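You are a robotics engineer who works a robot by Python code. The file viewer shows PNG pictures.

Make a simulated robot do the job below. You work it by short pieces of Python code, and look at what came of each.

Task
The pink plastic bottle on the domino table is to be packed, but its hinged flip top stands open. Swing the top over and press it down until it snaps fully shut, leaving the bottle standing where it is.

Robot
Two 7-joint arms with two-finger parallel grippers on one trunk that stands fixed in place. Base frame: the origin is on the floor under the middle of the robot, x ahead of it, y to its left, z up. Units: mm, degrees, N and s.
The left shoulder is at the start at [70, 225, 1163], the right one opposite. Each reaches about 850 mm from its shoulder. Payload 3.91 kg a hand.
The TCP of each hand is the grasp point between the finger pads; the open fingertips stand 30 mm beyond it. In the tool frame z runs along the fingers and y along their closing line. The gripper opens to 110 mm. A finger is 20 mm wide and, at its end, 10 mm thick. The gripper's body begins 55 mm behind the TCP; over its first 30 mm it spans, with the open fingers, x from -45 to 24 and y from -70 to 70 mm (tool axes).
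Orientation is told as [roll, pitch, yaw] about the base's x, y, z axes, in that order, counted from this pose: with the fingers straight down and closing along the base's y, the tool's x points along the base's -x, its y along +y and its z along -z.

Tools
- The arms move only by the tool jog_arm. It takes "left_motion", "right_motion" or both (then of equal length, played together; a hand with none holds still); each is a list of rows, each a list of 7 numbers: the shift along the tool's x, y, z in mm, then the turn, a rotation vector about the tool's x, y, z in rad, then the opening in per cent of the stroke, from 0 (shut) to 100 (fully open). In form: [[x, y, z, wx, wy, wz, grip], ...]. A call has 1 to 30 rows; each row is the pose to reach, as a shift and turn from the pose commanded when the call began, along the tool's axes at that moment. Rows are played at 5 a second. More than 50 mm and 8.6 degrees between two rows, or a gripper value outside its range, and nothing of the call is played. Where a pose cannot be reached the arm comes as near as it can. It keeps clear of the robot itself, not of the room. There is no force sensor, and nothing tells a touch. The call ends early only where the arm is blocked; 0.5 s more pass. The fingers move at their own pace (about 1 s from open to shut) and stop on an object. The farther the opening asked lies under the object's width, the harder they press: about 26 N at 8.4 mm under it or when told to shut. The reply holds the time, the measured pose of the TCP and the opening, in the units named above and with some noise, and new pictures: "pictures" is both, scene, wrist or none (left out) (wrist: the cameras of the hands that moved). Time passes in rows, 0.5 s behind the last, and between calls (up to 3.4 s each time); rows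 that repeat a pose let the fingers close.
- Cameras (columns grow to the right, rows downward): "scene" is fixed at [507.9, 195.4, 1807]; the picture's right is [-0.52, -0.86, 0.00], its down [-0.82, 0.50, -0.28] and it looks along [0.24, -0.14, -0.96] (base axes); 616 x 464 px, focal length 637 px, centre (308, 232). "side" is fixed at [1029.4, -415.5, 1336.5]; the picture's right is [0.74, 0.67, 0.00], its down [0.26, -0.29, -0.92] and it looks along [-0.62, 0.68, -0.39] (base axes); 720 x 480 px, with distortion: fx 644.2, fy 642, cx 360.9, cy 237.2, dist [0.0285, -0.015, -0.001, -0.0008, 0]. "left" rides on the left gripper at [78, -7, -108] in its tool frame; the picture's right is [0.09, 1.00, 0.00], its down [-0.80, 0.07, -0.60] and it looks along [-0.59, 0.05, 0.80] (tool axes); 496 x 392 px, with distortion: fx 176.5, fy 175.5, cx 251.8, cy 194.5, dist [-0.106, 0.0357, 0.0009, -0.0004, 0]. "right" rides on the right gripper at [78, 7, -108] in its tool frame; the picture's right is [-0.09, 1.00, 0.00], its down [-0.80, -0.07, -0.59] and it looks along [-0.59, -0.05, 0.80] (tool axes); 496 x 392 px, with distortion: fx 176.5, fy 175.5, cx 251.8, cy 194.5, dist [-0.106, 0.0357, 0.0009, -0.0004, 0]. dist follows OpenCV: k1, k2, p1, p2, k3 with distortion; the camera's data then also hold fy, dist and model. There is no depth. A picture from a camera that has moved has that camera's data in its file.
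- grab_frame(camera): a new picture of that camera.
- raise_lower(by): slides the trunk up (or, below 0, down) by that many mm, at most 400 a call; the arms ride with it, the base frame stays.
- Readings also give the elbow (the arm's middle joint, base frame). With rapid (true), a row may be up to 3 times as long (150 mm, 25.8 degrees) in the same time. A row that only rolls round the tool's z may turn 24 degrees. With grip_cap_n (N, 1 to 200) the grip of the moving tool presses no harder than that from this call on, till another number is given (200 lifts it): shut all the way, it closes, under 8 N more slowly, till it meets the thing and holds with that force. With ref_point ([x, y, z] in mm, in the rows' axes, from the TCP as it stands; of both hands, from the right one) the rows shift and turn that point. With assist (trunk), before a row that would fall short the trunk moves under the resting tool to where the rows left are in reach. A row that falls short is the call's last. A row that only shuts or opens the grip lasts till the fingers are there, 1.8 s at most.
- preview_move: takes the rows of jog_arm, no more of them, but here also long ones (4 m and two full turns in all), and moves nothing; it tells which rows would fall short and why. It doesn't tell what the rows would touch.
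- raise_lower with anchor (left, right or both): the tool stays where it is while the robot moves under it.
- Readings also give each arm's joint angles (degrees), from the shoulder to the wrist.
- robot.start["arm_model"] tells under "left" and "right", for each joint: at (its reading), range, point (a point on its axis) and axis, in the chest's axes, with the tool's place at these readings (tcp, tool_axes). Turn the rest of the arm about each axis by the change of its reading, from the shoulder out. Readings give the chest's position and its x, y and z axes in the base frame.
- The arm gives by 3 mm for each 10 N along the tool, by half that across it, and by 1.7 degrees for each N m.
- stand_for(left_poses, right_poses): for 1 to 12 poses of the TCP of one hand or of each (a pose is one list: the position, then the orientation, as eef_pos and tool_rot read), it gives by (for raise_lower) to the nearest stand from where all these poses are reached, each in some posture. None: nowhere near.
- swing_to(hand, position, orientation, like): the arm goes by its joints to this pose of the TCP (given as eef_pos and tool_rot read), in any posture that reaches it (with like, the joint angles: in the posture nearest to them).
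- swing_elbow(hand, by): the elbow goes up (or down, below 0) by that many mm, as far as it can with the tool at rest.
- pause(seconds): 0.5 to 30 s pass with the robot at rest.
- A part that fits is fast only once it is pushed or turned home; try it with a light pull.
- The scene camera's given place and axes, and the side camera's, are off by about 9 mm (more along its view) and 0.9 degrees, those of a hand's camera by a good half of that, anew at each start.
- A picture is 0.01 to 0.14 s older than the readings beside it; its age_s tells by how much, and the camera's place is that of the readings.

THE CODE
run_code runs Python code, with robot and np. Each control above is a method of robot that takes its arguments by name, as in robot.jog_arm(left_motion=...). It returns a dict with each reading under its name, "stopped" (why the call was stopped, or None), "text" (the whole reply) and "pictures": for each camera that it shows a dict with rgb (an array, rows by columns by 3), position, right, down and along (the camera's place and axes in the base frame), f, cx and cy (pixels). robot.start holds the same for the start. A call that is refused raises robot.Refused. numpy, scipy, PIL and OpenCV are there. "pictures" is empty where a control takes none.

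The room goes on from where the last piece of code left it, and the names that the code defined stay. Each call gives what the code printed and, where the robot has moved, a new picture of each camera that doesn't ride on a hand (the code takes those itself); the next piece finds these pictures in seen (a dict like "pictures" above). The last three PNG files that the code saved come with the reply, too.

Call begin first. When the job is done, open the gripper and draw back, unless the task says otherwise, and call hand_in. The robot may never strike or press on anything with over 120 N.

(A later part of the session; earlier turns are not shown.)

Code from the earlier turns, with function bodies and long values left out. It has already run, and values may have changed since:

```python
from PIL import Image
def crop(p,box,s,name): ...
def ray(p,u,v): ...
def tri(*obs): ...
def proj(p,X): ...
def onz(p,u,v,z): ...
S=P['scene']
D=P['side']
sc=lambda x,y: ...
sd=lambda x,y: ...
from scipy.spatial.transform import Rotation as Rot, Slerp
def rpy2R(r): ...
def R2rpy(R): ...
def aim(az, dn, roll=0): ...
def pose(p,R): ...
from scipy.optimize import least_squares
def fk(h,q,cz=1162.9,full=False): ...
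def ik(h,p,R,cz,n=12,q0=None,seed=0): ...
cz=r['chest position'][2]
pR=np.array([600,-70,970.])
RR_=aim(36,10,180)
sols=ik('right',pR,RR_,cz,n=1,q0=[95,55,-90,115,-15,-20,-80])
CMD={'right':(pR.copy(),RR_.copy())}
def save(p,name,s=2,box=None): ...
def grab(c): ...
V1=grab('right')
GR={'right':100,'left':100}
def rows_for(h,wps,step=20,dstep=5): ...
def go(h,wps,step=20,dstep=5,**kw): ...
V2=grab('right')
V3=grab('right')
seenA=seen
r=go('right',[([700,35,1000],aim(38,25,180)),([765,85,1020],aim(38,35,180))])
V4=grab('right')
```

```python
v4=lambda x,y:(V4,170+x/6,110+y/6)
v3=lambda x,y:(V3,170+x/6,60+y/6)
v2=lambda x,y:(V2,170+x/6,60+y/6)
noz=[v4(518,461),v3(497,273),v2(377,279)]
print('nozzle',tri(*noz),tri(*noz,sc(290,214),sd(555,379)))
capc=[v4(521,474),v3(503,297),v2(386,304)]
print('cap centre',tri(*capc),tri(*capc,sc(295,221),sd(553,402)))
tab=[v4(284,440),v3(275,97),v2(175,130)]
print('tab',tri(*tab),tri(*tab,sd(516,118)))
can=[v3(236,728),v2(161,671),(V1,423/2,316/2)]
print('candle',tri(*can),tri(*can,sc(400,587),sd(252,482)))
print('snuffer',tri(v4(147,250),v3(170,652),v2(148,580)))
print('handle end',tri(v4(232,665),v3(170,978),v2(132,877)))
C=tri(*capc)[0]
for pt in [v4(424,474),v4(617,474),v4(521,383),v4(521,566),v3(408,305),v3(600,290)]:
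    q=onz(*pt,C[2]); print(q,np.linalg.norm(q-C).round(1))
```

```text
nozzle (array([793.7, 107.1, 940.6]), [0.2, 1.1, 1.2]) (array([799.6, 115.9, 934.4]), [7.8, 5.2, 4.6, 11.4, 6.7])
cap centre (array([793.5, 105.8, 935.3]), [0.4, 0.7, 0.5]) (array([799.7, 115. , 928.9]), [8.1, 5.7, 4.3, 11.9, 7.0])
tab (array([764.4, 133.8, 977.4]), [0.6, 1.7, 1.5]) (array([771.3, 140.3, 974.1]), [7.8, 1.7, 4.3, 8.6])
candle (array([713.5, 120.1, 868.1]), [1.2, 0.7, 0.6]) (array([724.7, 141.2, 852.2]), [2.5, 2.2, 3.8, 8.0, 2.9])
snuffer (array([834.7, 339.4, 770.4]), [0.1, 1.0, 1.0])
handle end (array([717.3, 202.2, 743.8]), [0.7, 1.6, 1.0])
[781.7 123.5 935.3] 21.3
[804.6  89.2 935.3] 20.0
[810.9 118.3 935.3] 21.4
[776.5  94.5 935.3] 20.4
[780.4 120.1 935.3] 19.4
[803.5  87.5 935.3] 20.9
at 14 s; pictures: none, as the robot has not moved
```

```python
from PIL import ImageDraw
def overlay(p,box,s,pts,name=None,lines=()):
    im=Image.fromarray(np.asarray(p['rgb']).astype(np.uint8)).crop(box)
    im=im.resize((im.width*s,im.height*s),Image.LANCZOS); d=ImageDraw.Draw(im)
    if len(pts):
      for u,v in proj(p,pts):
        x,y=(u-box[0])*s,(v-box[1])*s; d.ellipse([x-3,y-3,x+3,y+3],outline=(0,255,0))
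    for L in lines:
        uv=(proj(p,L)-np.array(box[:2]))*s; d.line([tuple(a) for a in uv],fill=(0,255,255))
    if name: im.save(name)
    return im
def tips(T,R,w=110): return np.array([T+R@np.array([x,y,30]) for y in(-w/2,w/2) for x in(-10,10)])
T4=np.array(r['right_eef_pos']);R4=rpy2R(r['right_tool_rot'])
T3=np.array([688.8,31.1,898.3]);R3=aim(38,0,180)
seenB=seen
def cat(ims,name):
    W=sum(i.width for i in ims);H=max(i.height for i in ims);o=Image.new('RGB',(W,H));x=0
    for i in ims: o.paste(i,(x,0));x+=i.width
    o.save(name)
cat([overlay(seenA['scene'],(280,195,380,315),7,tips(T3,R3)),overlay(seenB['scene'],(215,145,315,265),7,tips(T4,R4))],'a.png')
cat([overlay(seenA['side'],(390,360,490,480),7,tips(T3,R3)),overlay(seenB['side'],(490,280,590,400),7,tips(T4,R4))],'b.png')
overlay(V4,(150,140,350,220),7,tips(T4,R4),'c.png')
```

```text
at 14 s; pictures: a.png, b.png, c.png
```

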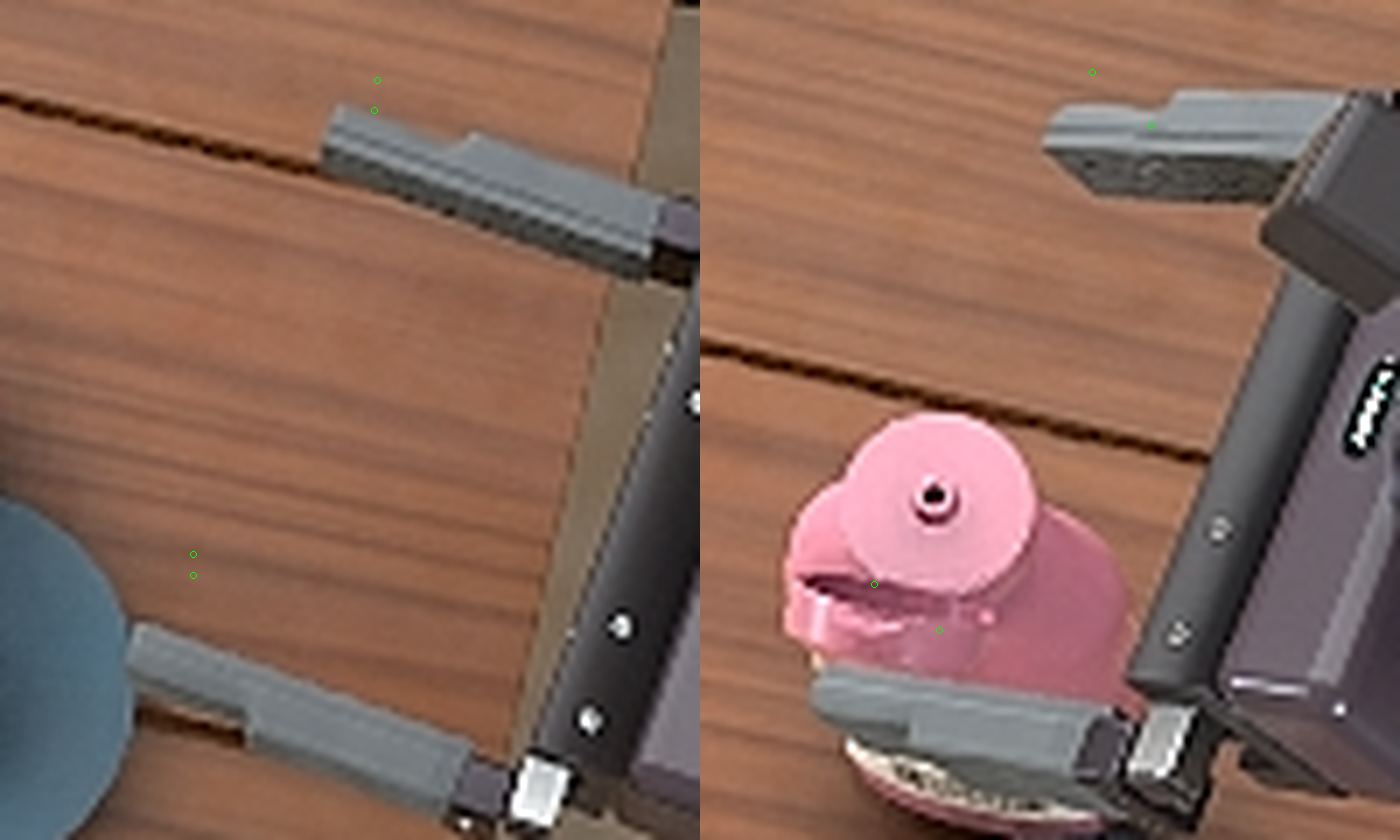

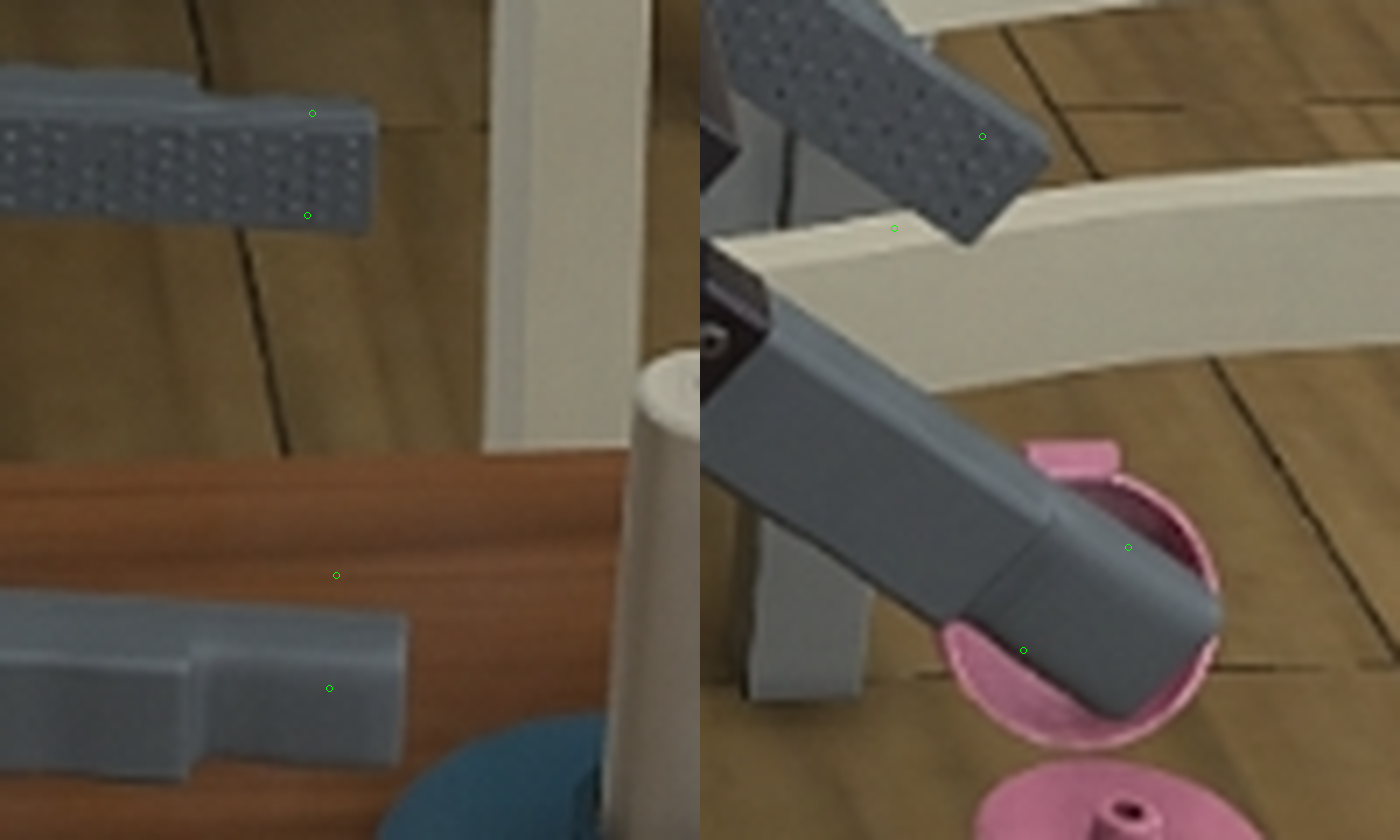

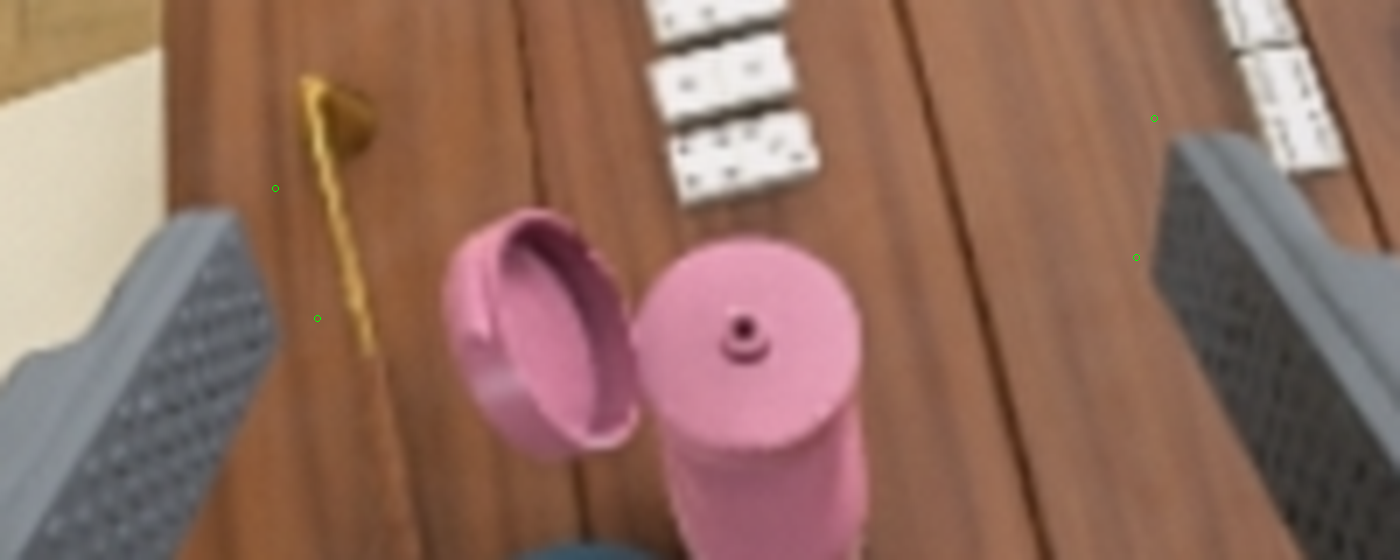

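```python
def corr(p,c):
    # c: 3 shift (camera axes, mm), 3 rotvec (camera axes, deg)
    M=np.stack([p['right'],p['down'],p['along']],1).astype(float)
    U,_,Vt=np.linalg.svd(M); M=U@Vt
    q=dict(p); q['position']=np.array(p['position'])+M@c[:3]
    M2=M@Rot.from_rotvec(np.radians(c[3:])).as_matrix()
    q['right'],q['down'],q['along']=M2.T
    return q
tp=lambda T,R,x,y:T+R@np.array([x,y,30.])
known=[]
for (x,y,X,Y) in [(10,55,323,140),(-10,55,320,168),(10,-55,138,622)]: known.append(('scene',S,280+X/7,195+Y/7,tp(T3,R3,x,y)))
for (x,y,X,Y) in [(10,55,343,138),(-10,55,395,195),(10,-55,118,668)]: known.append(('scene',S,215+X/7,145+Y/7,tp(T4,R4,x,y)))
for (x,y,X,Y) in [(10,-55,377,132),(-10,-55,370,236),(10,55,405,617),(-10,65,400,765)]: known.append(('side',D,390+X/7,360+Y/7,tp(T3,R3,x,y)))
for (x,y,X,Y) in [(10,-55,350,162),(-10,-55,268,246),(10,55,515,592),(-10,65,420,720)]: known.append(('side',D,490+X/7,280+Y/7,tp(T4,R4,x,y)))
for (x,y,X,Y) in [(10,-55,235,212),(-10,-55,282,340),(10,55,1172,142),(-10,55,1152,278)]: known.append(('right',V4,150+X/7,140+Y/7,tp(T4,R4,x,y)))
tracks={'noz':noz+[sc(290,214),sd(555,379)],'cap':capc+[sc(295,221),sd(553,402)],'tab':tab+[sd(516,118),(S,215+90/7,145+595/7)],
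 'candle':can+[sc(400,587),sd(252,482)],'snuf':[v4(147,250),v3(170,652),v2(148,580),(S,126,296),sd(1052,582)],
 'hend':[v4(232,665),v3(170,978),v2(132,877),sc(200,810)]}
names=list(tracks); cams=['scene','side','right']
cn=lambda p:'scene' if p is S else 'side' if p is D else 'right'
def res(x):
    cc={c:x[6*i:6*i+6] for i,c in enumerate(cams)}; out=[]
    for c,p,u,v,X in known: out+=list((proj(corr(p,cc[c]),X)[0]-[u,v])/0.8)
    for i,n in enumerate(names):
        X=x[18+3*i:21+3*i]
        for p,u,v in tracks[n]: out+=list((proj(corr(p,cc[cn(p)]),X)[0]-[u,v])/0.8)
    for c in cams:
        s=np.array([6,6,10,.6,.6,.6])*(0.6 if c=='right' else 1); out+=list(cc[c]/s)
    return np.array(out)
x0=np.r_[np.zeros(18),np.concatenate([tri(*tracks[n])[0] for n in names])]
sol=least_squares(res,x0,loss='soft_l1'); x=sol.x
CC={c:x[6*i:6*i+6] for i,c in enumerate(cams)}; PT={n:x[18+3*i:21+3*i] for i,n in enumerate(names)}
for k in CC: print(k,CC[k].round(2))
for k in PT: print(k,PT[k].round(1))
print(res(x).round(1))
```

```text
scene [ 5.55 -3.52  0.29  0.62  0.33  0.41]
side [-3.1  -2.66  7.16 -0.06 -0.48  0.05]
right [ 0.87 -4.53  9.24 -0.26  0.22 -0.14]
noz [797.6 108.1 938. ]
cap [797.8 107.3 932.9]
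tab [770.2 135.7 974.1]
candle [722.5 126.1 862.4]
snuf [838.  334.3 770.5]
hend [722.8 199.3 746.1]
[ 0.3  0.8  0.3  1.   0.8 -0.2 -1.5  0.7 -0.1 -0.2  0.1 -2.2 -0.1  0.7
  0.1  0.5 -0.1 -1.7  0.1  1.6  1.3 -1.2 -0.1  0.4 -0.6 -2.8 -0.1  1.3
  0.2 -0.8  0.2  0.6 -0.1 -1.1 -0.3  0.7 -0.1  0.6 -0.2 -0.5  0.6  0.7
 -0.4 -0.2  0.1 -0.2  0.3  0.  -0.3  0.1 -0.1  0.2 -0.5 -0.7 -0.4 -0.1
  0.3 -1.8 -0.8 -1.6  0.6  1.   0.2  0.4 13.   4.3 -0.3  0.5  0.7  0.7
 -0.5 -0.2  0.2 -0.8  0.4 -0.8  0.1 -0.3 -0.1 -0.3  0.   0.2 -0.4 -0.1
 -0.5  0.2  0.4  0.3 -0.7 -0.1  0.3  0.1 -0.2 -0.1  0.9 -0.6  0.   1.
  0.6  0.7 -0.5 -0.4  0.7 -0.1 -0.8  0.1  0.2 -1.3  1.5 -0.7  0.6 -0.4]
at 14 s; pictures: none, as the robot has not moved
```

```python
C=PT['cap'].copy()
azb=41; A=np.array([np.cos(np.radians(azb)),np.sin(np.radians(azb)),0]); H=np.array([-A[1],A[0],0]); Z=np.array([0,0,1.])
def B(a,h,z): return np.array([C[0],C[1],0])+a*A+h*H+z*Z
r=go('right',[(B(-140,-3,1000),aim(40,20,180)),(B(-140,-3,900),aim(41,0,180),60),(B(-120,-3,862),None,60)])
def G(c): 
    p=grab(c); return corr(p,CC[c]) if c in CC else p
V5=G('right')
th=np.linspace(0,2*np.pi,60)
def ell(ra,rh,z,c=None): 
    return np.array([(B(0,0,z) if c is None else np.r_[c[:2],z])+ra*np.cos(t)*A+rh*np.sin(t)*H for t in th])
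def lid(deg,azh=44,hr=22.,hz=934.,t=(0,10)):
    a=np.array([np.cos(np.radians(azh)),np.sin(np.radians(azh)),0]); u=np.array([a[1],-a[0],0]); d=np.radians(deg)
    es=np.cos(d)*u+np.sin(d)*Z; et=-np.sin(d)*u+np.cos(d)*Z; hp=np.r_[C[:2],hz]-hr*u
    return [np.array([hp+es*(hr+20.5*np.cos(x))+a*20.5*np.sin(x)+et*tt for x in th]) for tt in t]
L=[ell(20.5,20.5,933),ell(20.5,20.5,916),ell(39,22,875),ell(39,22,850),ell(39,22,742),ell(10,10,862,PT['candle'])]+lid(113)
overlay(V5,(150,20,350,240),5,[],'a.png',L)
Dc=corr(D,CC['side']); Sc=corr(S,CC['scene'])
cat([overlay(Dc,(470,330,600,480),6,[],None,L),overlay(Sc,(215,190,305,300),8,[],None,L)],'b.png')
```

```text
right t 17.5 stopped None pos [709.9  28.3 860.1] err [ 0.7  2.  -1.9] rot err 0.2 w 65.7 q [60.6, 29.1, -67.2, 83.6, 0.0, -8.4, -116.7] elbow [310.9, -356.2, 848.5] cz 974.1
at 18 s; pictures: scene, side, a.png, b.png
```

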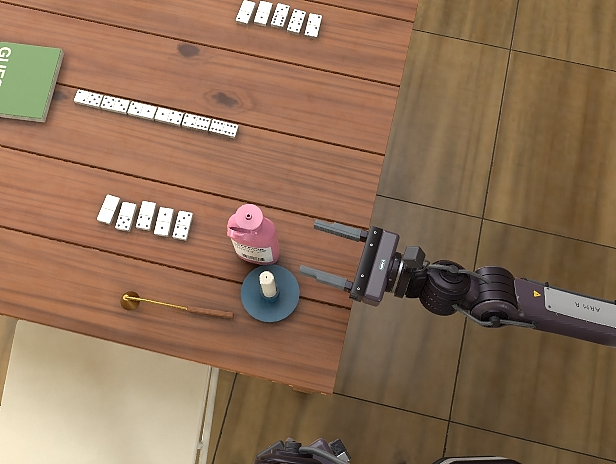

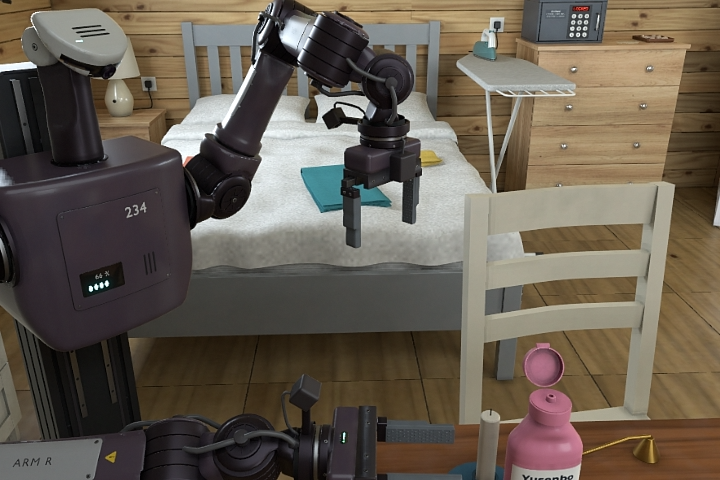

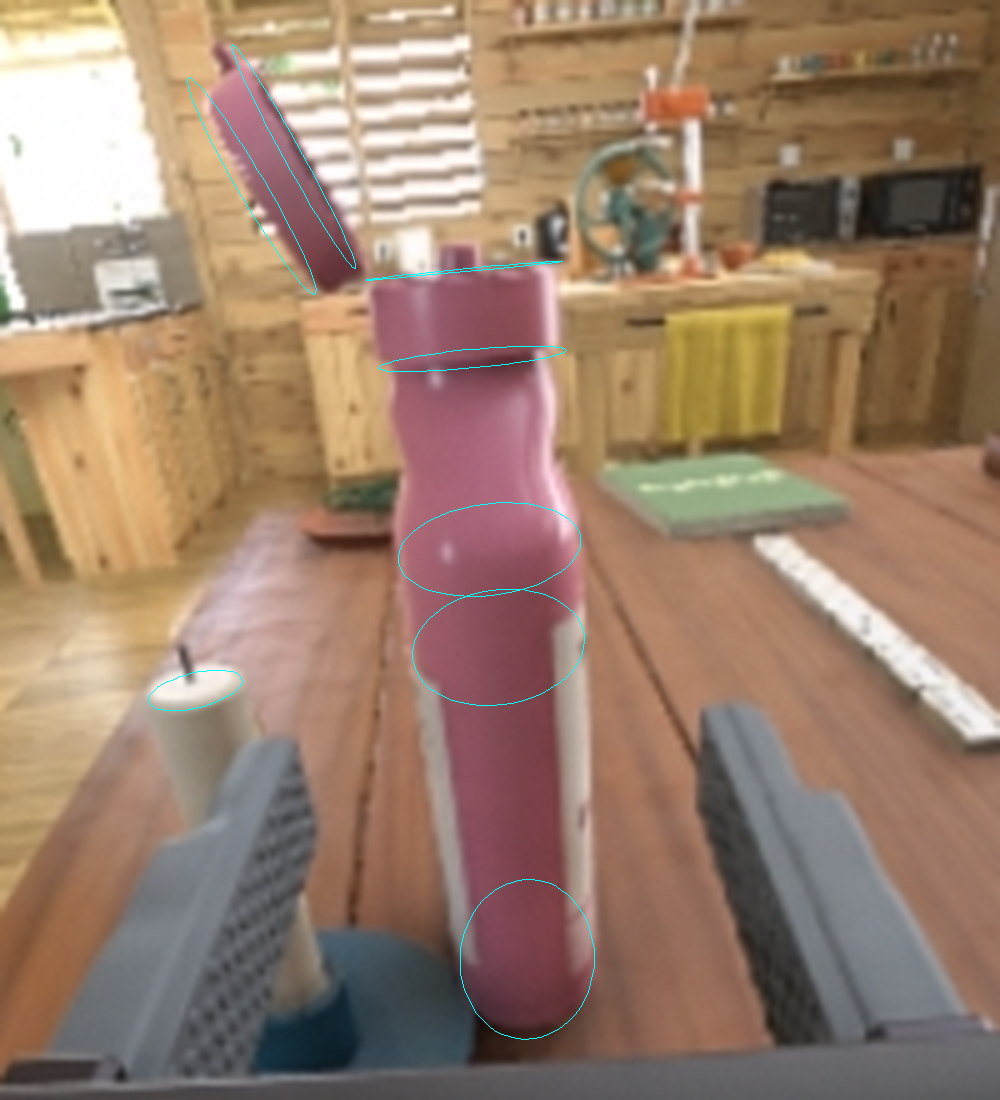

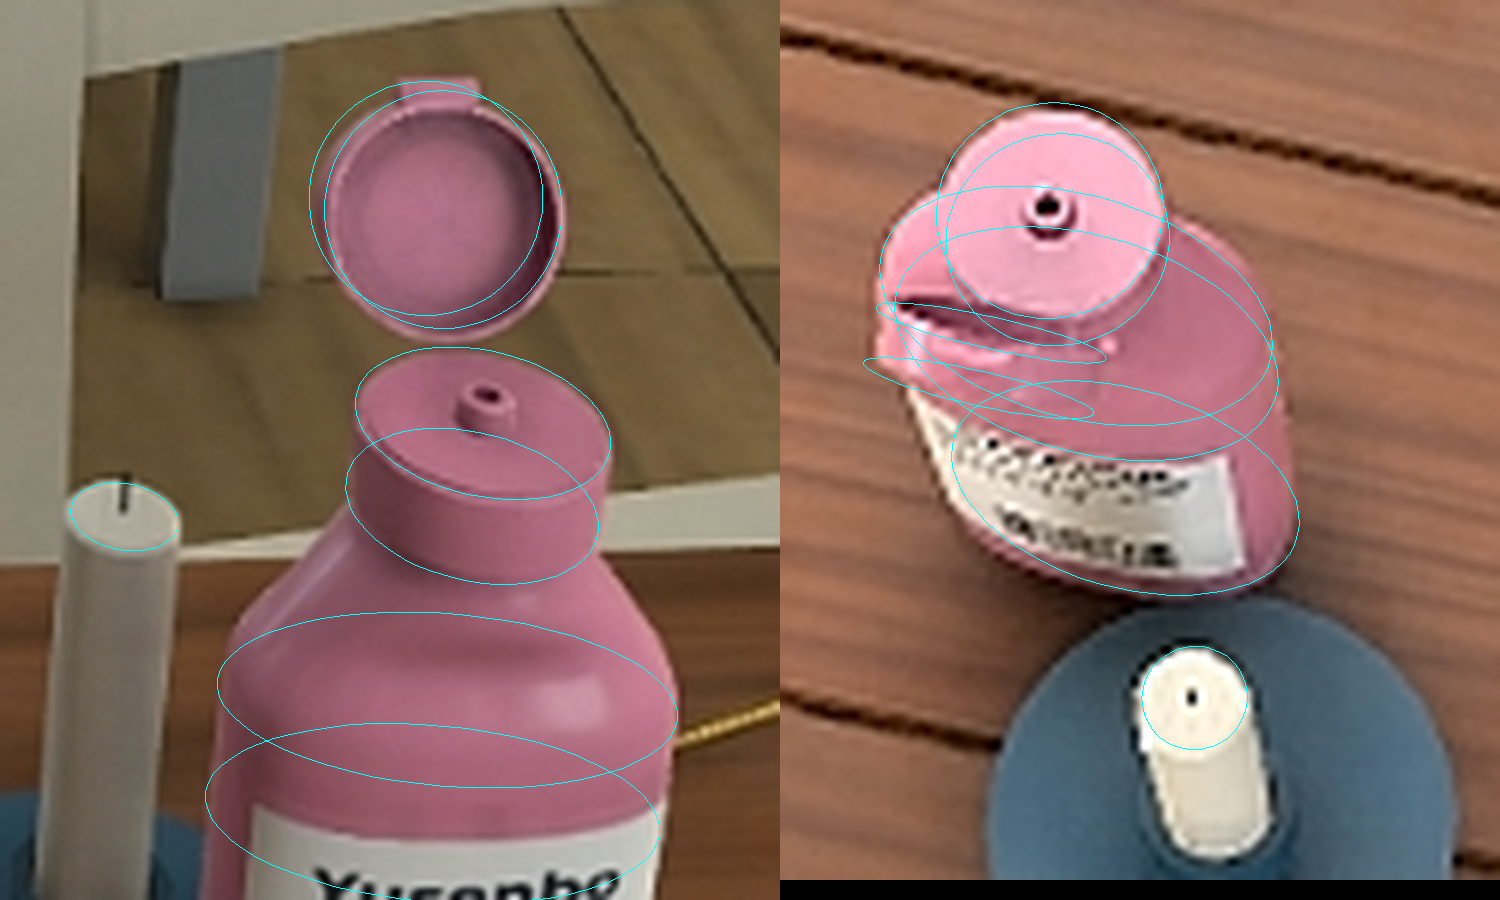

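```python
r=go('right',[(B(-65,-4,862),None,58)],step=12)
V6=G('right'); overlay(V6,(130,0,370,250),4,[],'a.png',[])
save(grab('scene'),'b.png',6,(215,190,365,310))
def inB(p): d=np.array(p)-np.r_[C[:2],0]; return np.array([d@A,d@H,d[2]]).round(1)
print(inB(r['right_eef_pos']))
```

```text
right t 19.6 stopped None pos [751.1  63.  861.1] err [-0.2  1.4 -0.9] rot err 0.2 w 63.6 q [64.6, 18.9, -68.1, 68.8, -0.7, -4.4, -117.4] elbow [332.1, -304.5, 855.3] cz 974.1
[-64.3  -2.8 861.1]
at 20 s; pictures: scene, side, a.png, b.png
```

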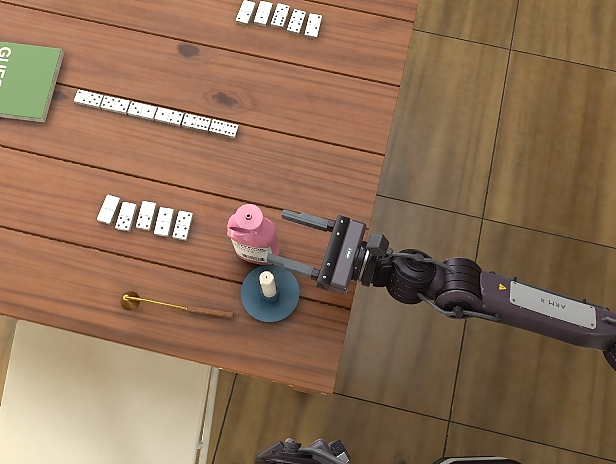

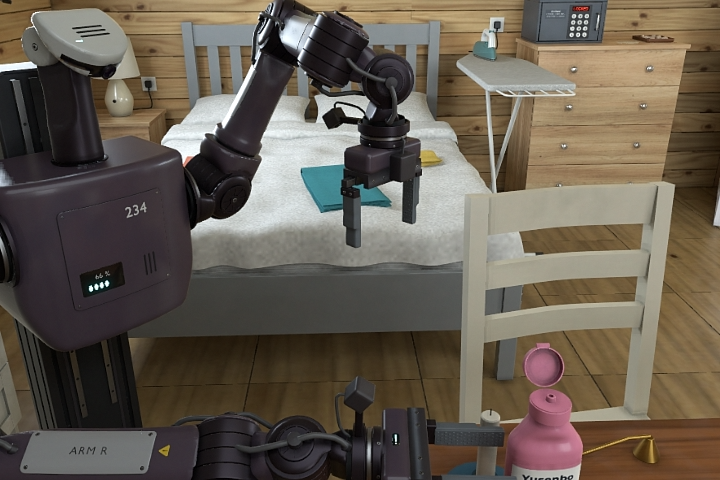

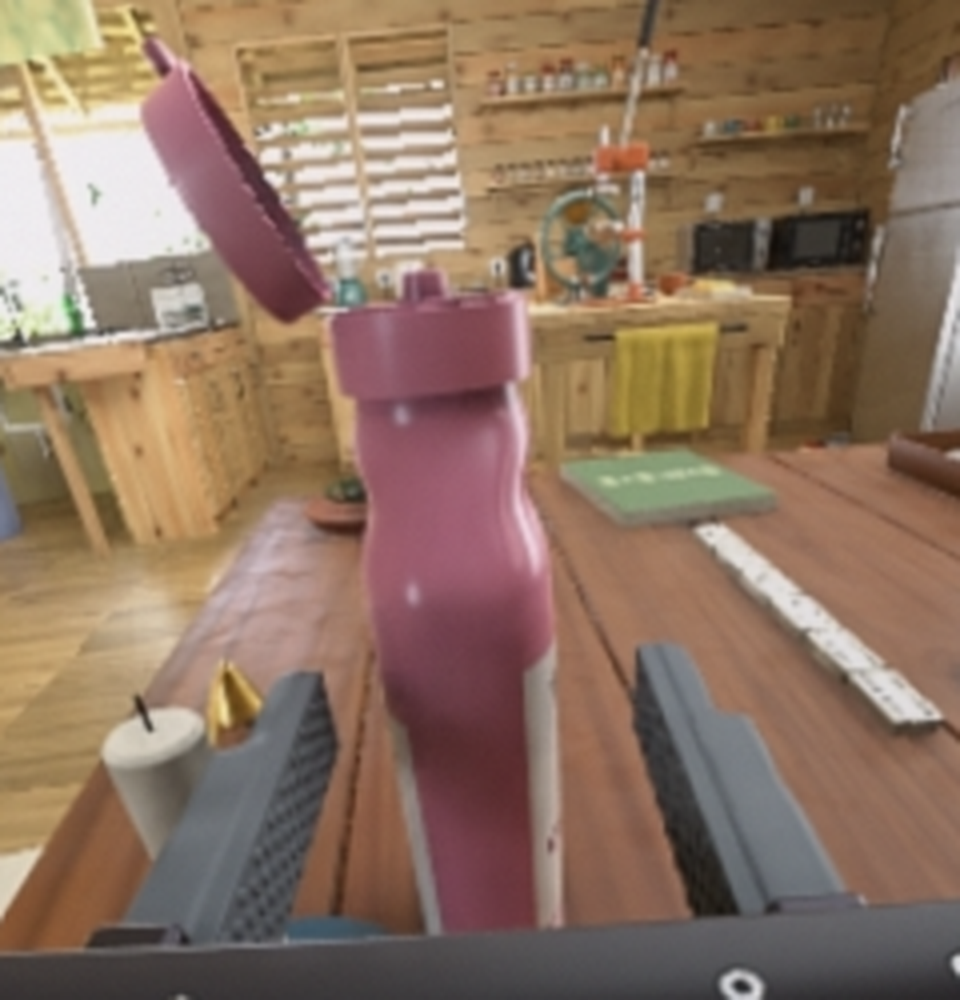

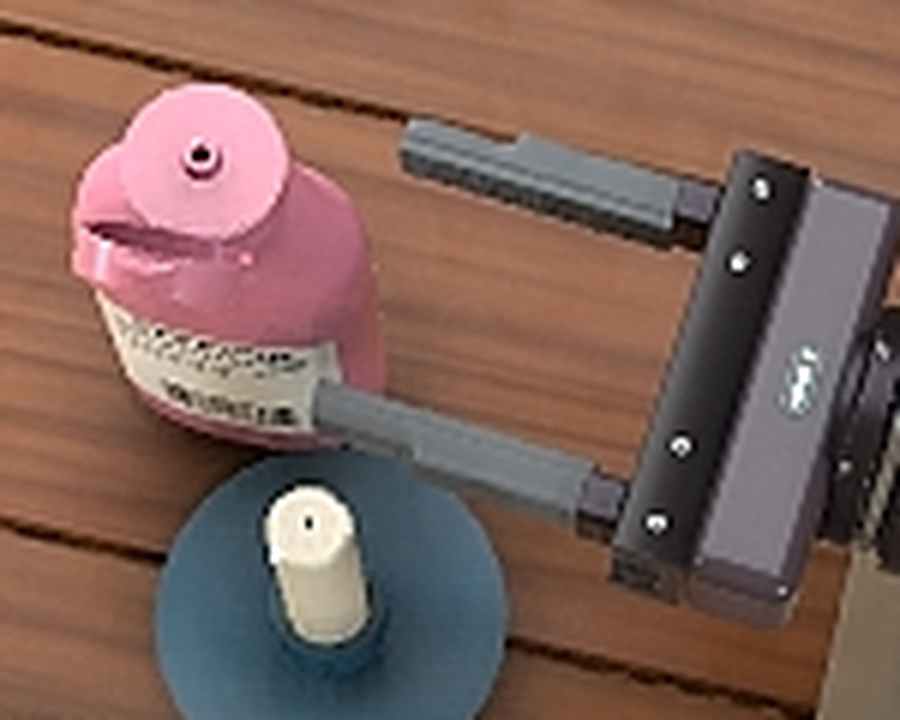

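```python
r=go('right',[(B(-40,-3,861),None),(B(-16,-1.5,861),None)],step=8)
V7=G('right'); overlay(V7,(130,0,370,250),4,[],'a.png',[ell(39,23,871),ell(39,23,851),ell(20.5,20.5,933)])
save(grab('scene'),'b.png',6,(215,190,365,310))
print(inB(r['right_eef_pos']))
```

```text
right t 21.7 stopped None pos [786.9  96.9 860. ] err [ 0.2  1.2 -1. ] rot err 0.2 w 63.6 q [68.7, 7.7, -68.9, 51.7, -0.6, 0.9, -117.9] elbow [352.2, -247.3, 869.7] cz 974.1
[-1.5e+01 -7.0e-01  8.6e+02]
at 22 s; pictures: scene, side, a.png, b.png
```

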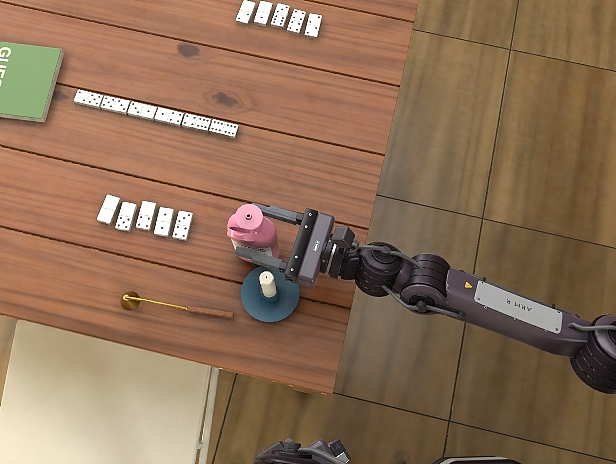

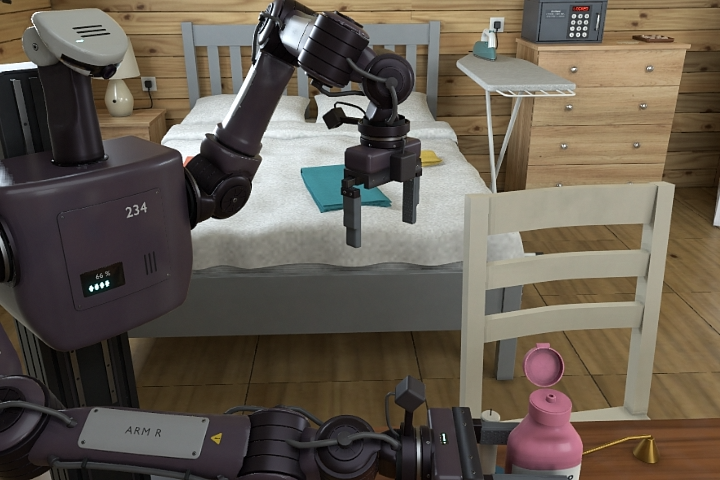

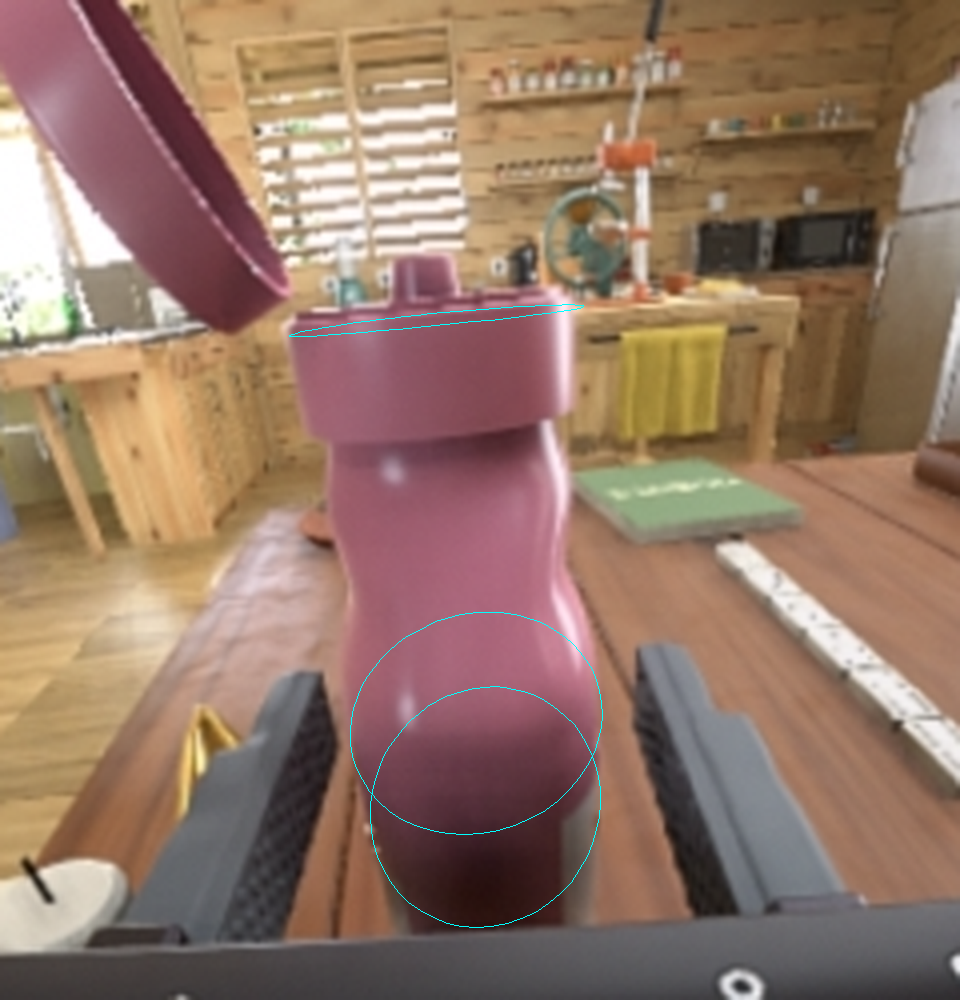

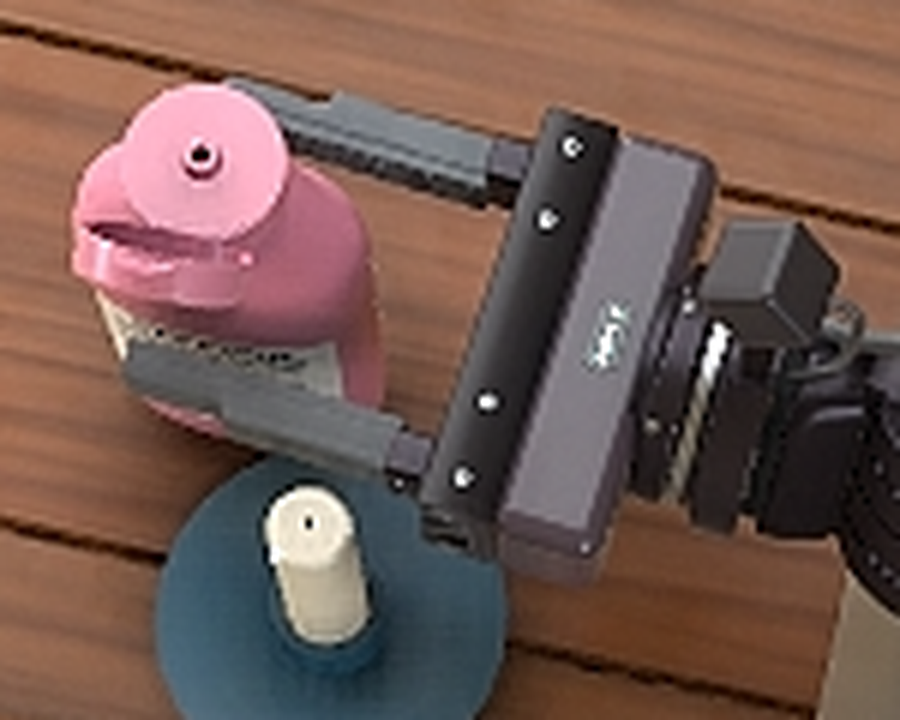

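```python
p=B(-16,0,861)
r=go('right',[(p,None,54),(p,None,50),(p,None,50),(p,None,46),(p,None,46)],grip_cap_n=7)
r=go('right',[(p,None,0)]*8,grip_cap_n=7)
r=go('right',[(p,None,0)]*3,grip_cap_n=10)
V8=G('right'); overlay(V8,(130,0,370,250),4,[],'a.png',[ell(39,23,871),ell(39,23,851),ell(20.5,20.5,933)])
save(grab('scene'),'b.png',6,(215,190,365,310))
print(inB(r['right_eef_pos']))
```

```text
right t 23.1 stopped None pos [785.7  97.7 860.9] err [ 0.   0.9 -0.1] rot err 0.1 w 51.6 q [68.7, 7.7, -68.8, 51.8, -0.6, 0.8, -117.8] elbow [352.2, -247.3, 869.7] cz 974.1
right t 26.5 stopped None pos [785.4  96.6 861.2] err [-0.3 -0.2  0.2] rot err 0.1 w 43.7 q [68.6, 7.9, -68.8, 52.3, -0.7, 0.5, -117.7] elbow [350.3, -248.0, 872.2] cz 973.7
right t 27.2 stopped None pos [786.   98.2 861.8] err [0.3 1.4 0.8] rot err 0.4 w 43.7 q [68.8, 7.9, -68.8, 52.2, -0.9, 0.4, -117.6] elbow [352.3, -247.9, 871.1] cz 973.7
[-1.480e+01  8.000e-01  8.618e+02]
at 27 s; pictures: scene, side, a.png, b.png
```

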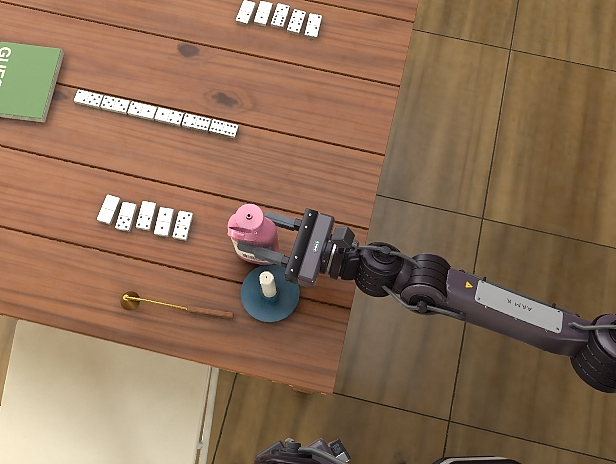

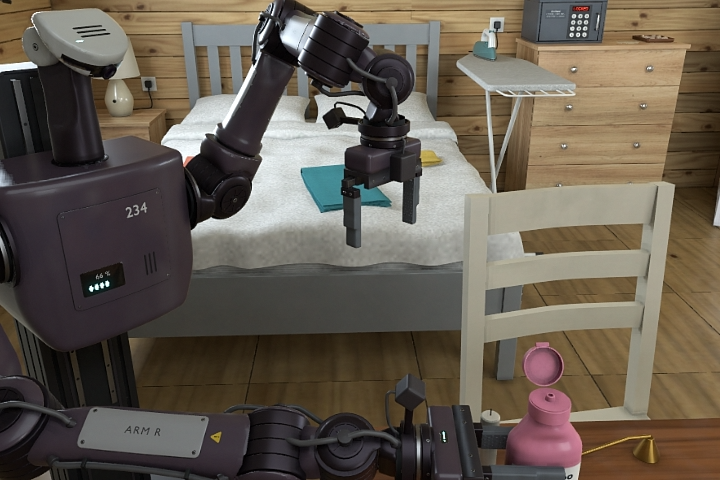

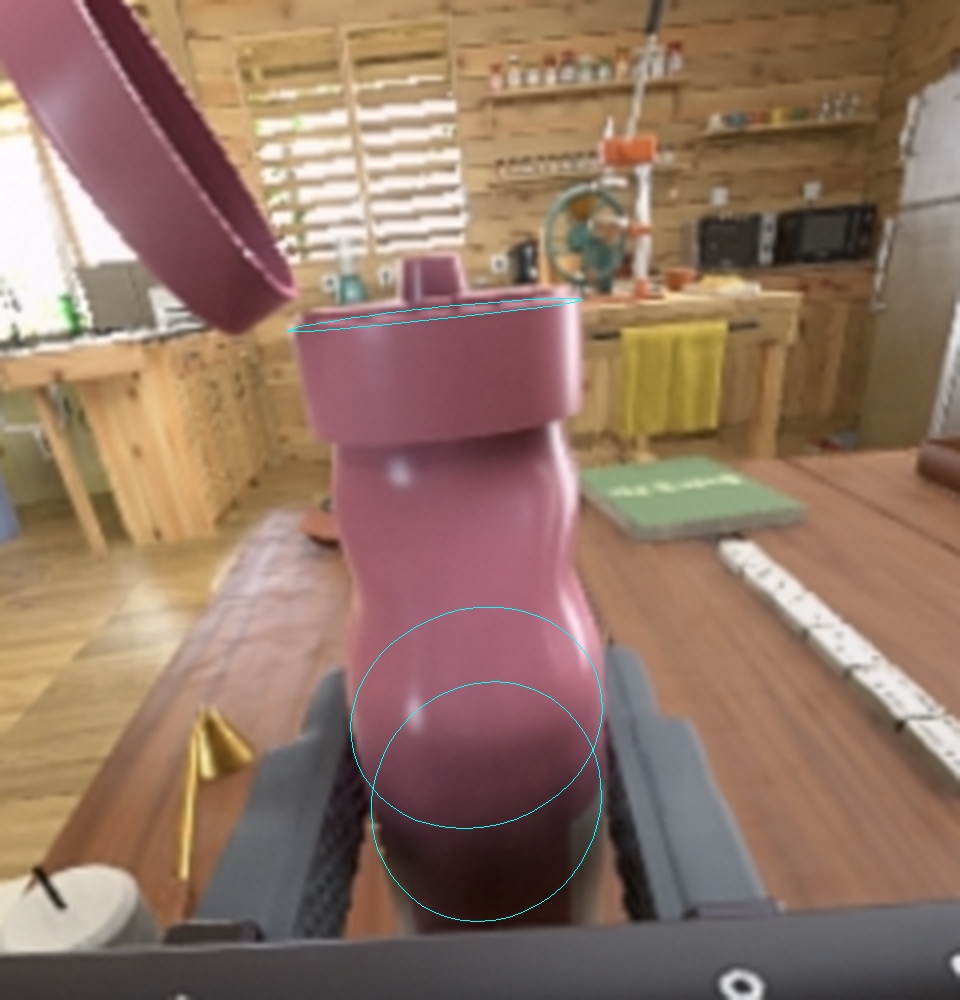

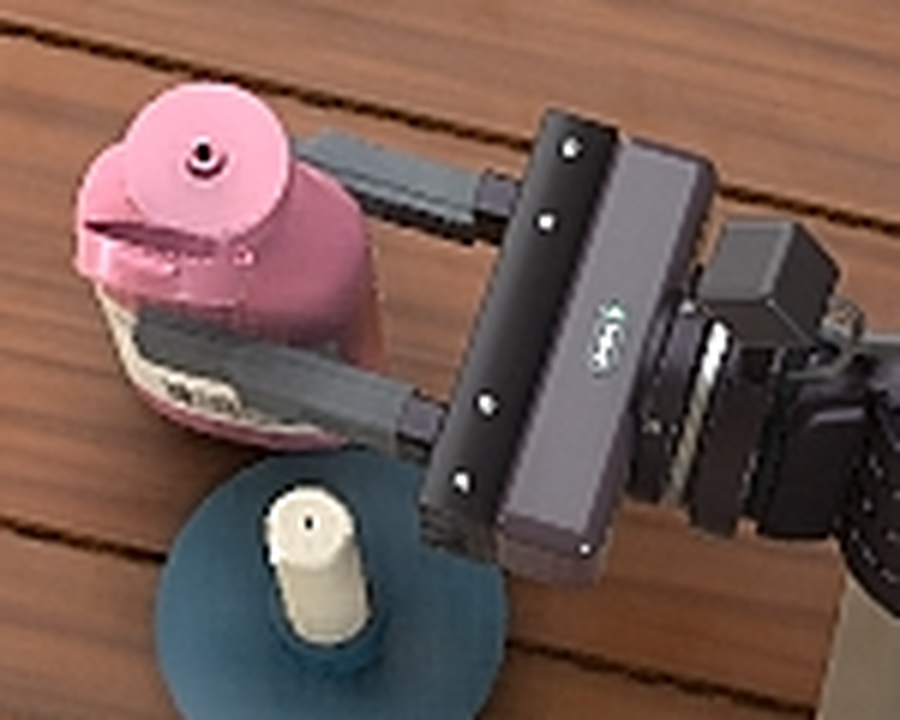

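```python
CMD['left']=(np.array(r['left_eef_pos']),rpy2R(r['left_tool_rot']))
azh=43; AH=np.array([np.cos(np.radians(azh)),np.sin(np.radians(azh)),0]); U=np.array([AH[1],-AH[0],0])
RL=aim(-42,42,0)
def M2T(u,z,a=0): return np.r_[C[:2],0]+u*U+a*AH+z*Z-30*RL[:,2]
wps=[([560,260,1040],aim(-20,65,0),0),(M2T(-130,1000),RL,0)]
rows=rows_for('left',wps+[(M2T(-60,955),None),(M2T(-20,965),None),(M2T(20,938),None)],step=40,dstep=7)[0]
print(len(rows)); print(robot.preview_move(left_motion=rows)['text'])
```

```text
17
every row is in reach
at 27 s; pictures: scene, side
```

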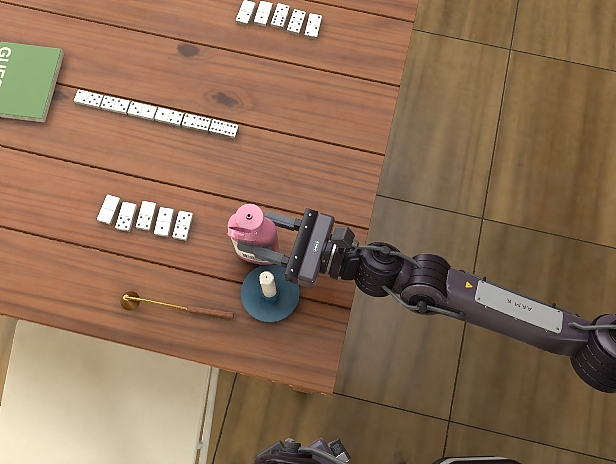

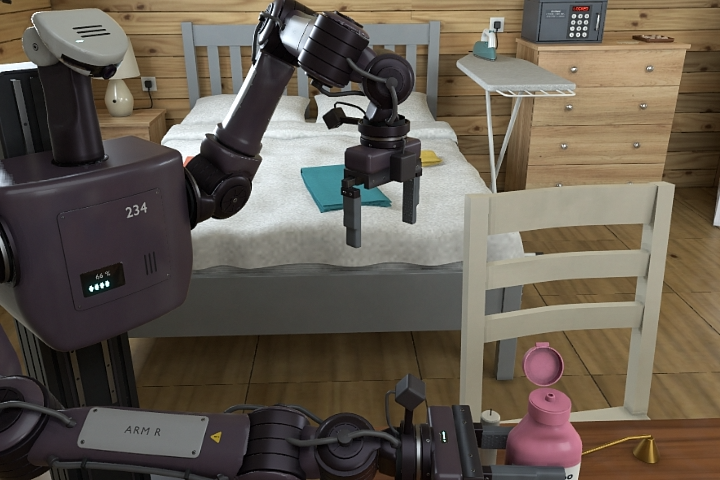

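```python
r=go('left',wps,step=20,dstep=4)
print(r['right_eef_pos'],r['right_gripper_width'])
save(grab('left'),'a.png'); save(grab('right'),'b.png')
```

```text
left t 31.8 stopped None pos [ 691.6  215.1 1020.7] err [-0.9 -2.2  0.6] rot err 0.2 w 0.0 q [131.7, 40.9, -118.5, 70.1, -46.2, 35.2, 97.4] elbow [253.9, 408.1, 1123.2] cz 974.1
[787.4, 97.4, 861.5] 43.7
at 32 s; pictures: scene, side, a.png, b.png
```

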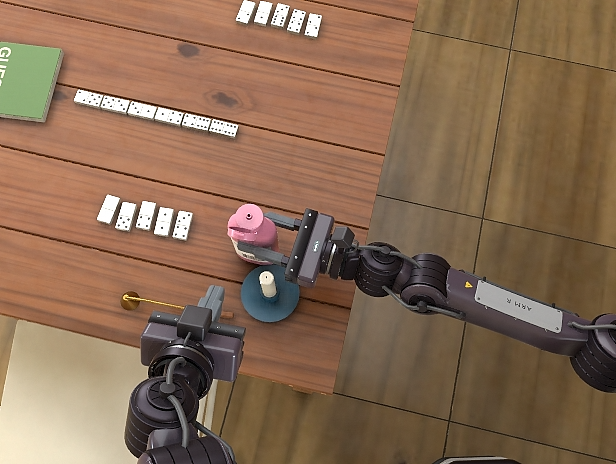

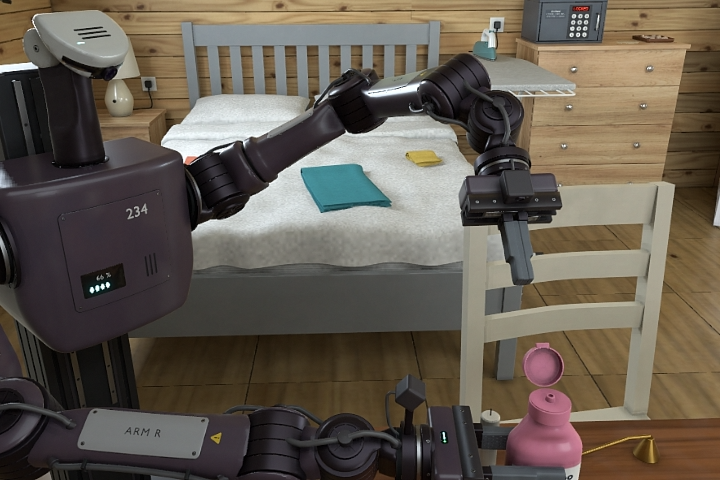

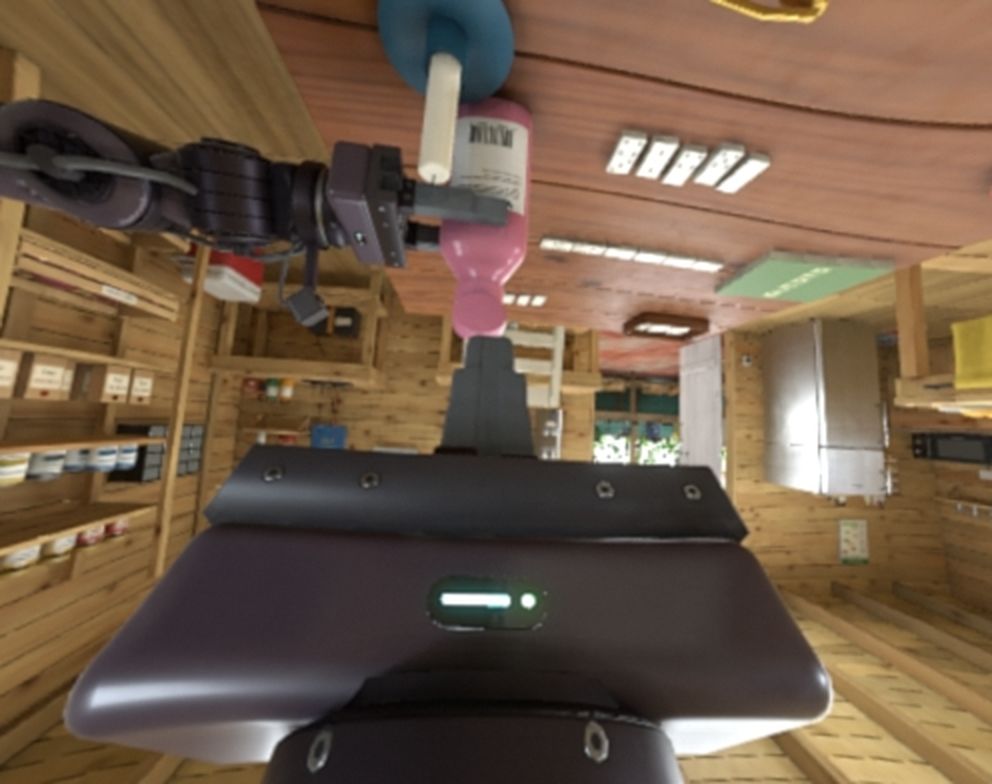

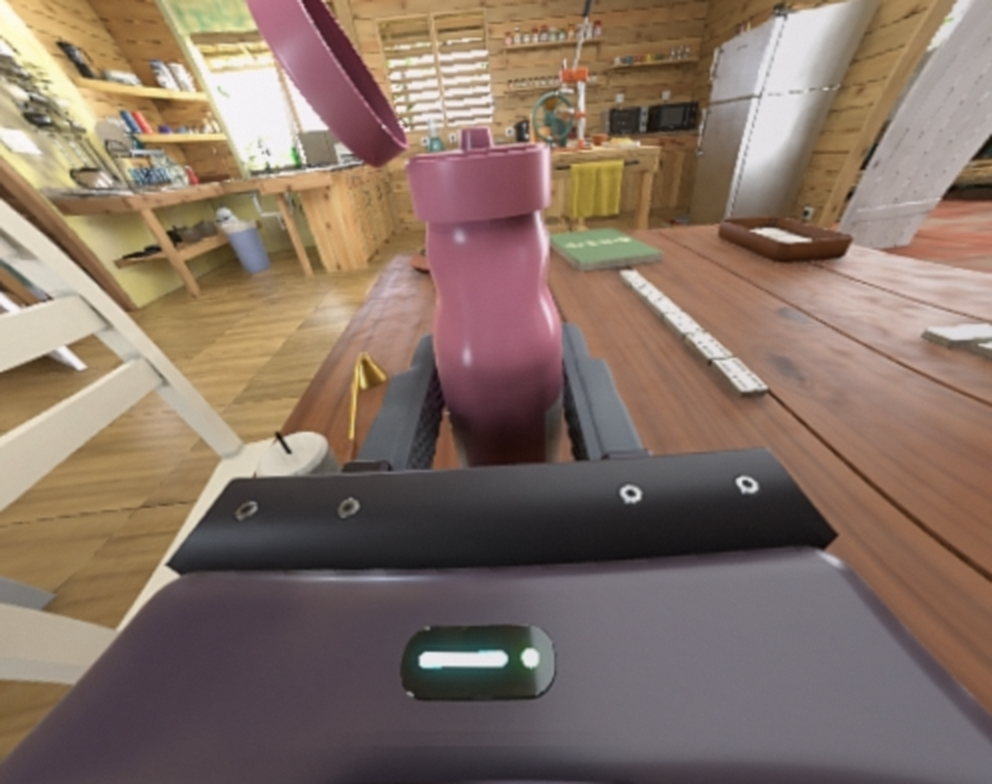

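```python
def Mof(r):
    M=np.array(r['left_eef_pos'])+30*rpy2R(r['left_tool_rot'])[:,2]; d=M-np.r_[C[:2],0]
    return np.array([d@U,d[2],d@AH]).round(1)
np.set_printoptions(suppress=True)
def look(r):
    print('tip u,z,a',Mof(r),'right',inB(r['right_eef_pos']),r['right_tool_rot'],r['right_gripper_width'])
    global WR,WS,WD,WL
    WR=grab('right');WS=grab('scene');WD=grab('side');WL=grab('left')
    overlay(WR,(70,0,330,150),5,[],'a.png')
    cat([overlay(WD,(490,310,600,450),6,[]),overlay(WS,(205,185,295,290),8,[])],'b.png')
r=go('left',[(M2T(-85,962),None),(M2T(-62,955),None)],step=12)
look(r)
```

```text
left t 33.9 stopped None pos [738.3 165.1 976.7] err [-0.6 -2.5  1.6] rot err 0.2 w 0.0 q [123.3, 31.3, -118.8, 61.8, -38.9, 33.3, 100.9] elbow [297.5, 365.6, 1111.9] cz 973.7
tip u,z,a [-60.6 956.6  -2.2] right [-14.2  -0.9 861.4] [-9.7, 89.7, -148.7] 43.7
at 34 s; pictures: scene, side, a.png, b.png
```

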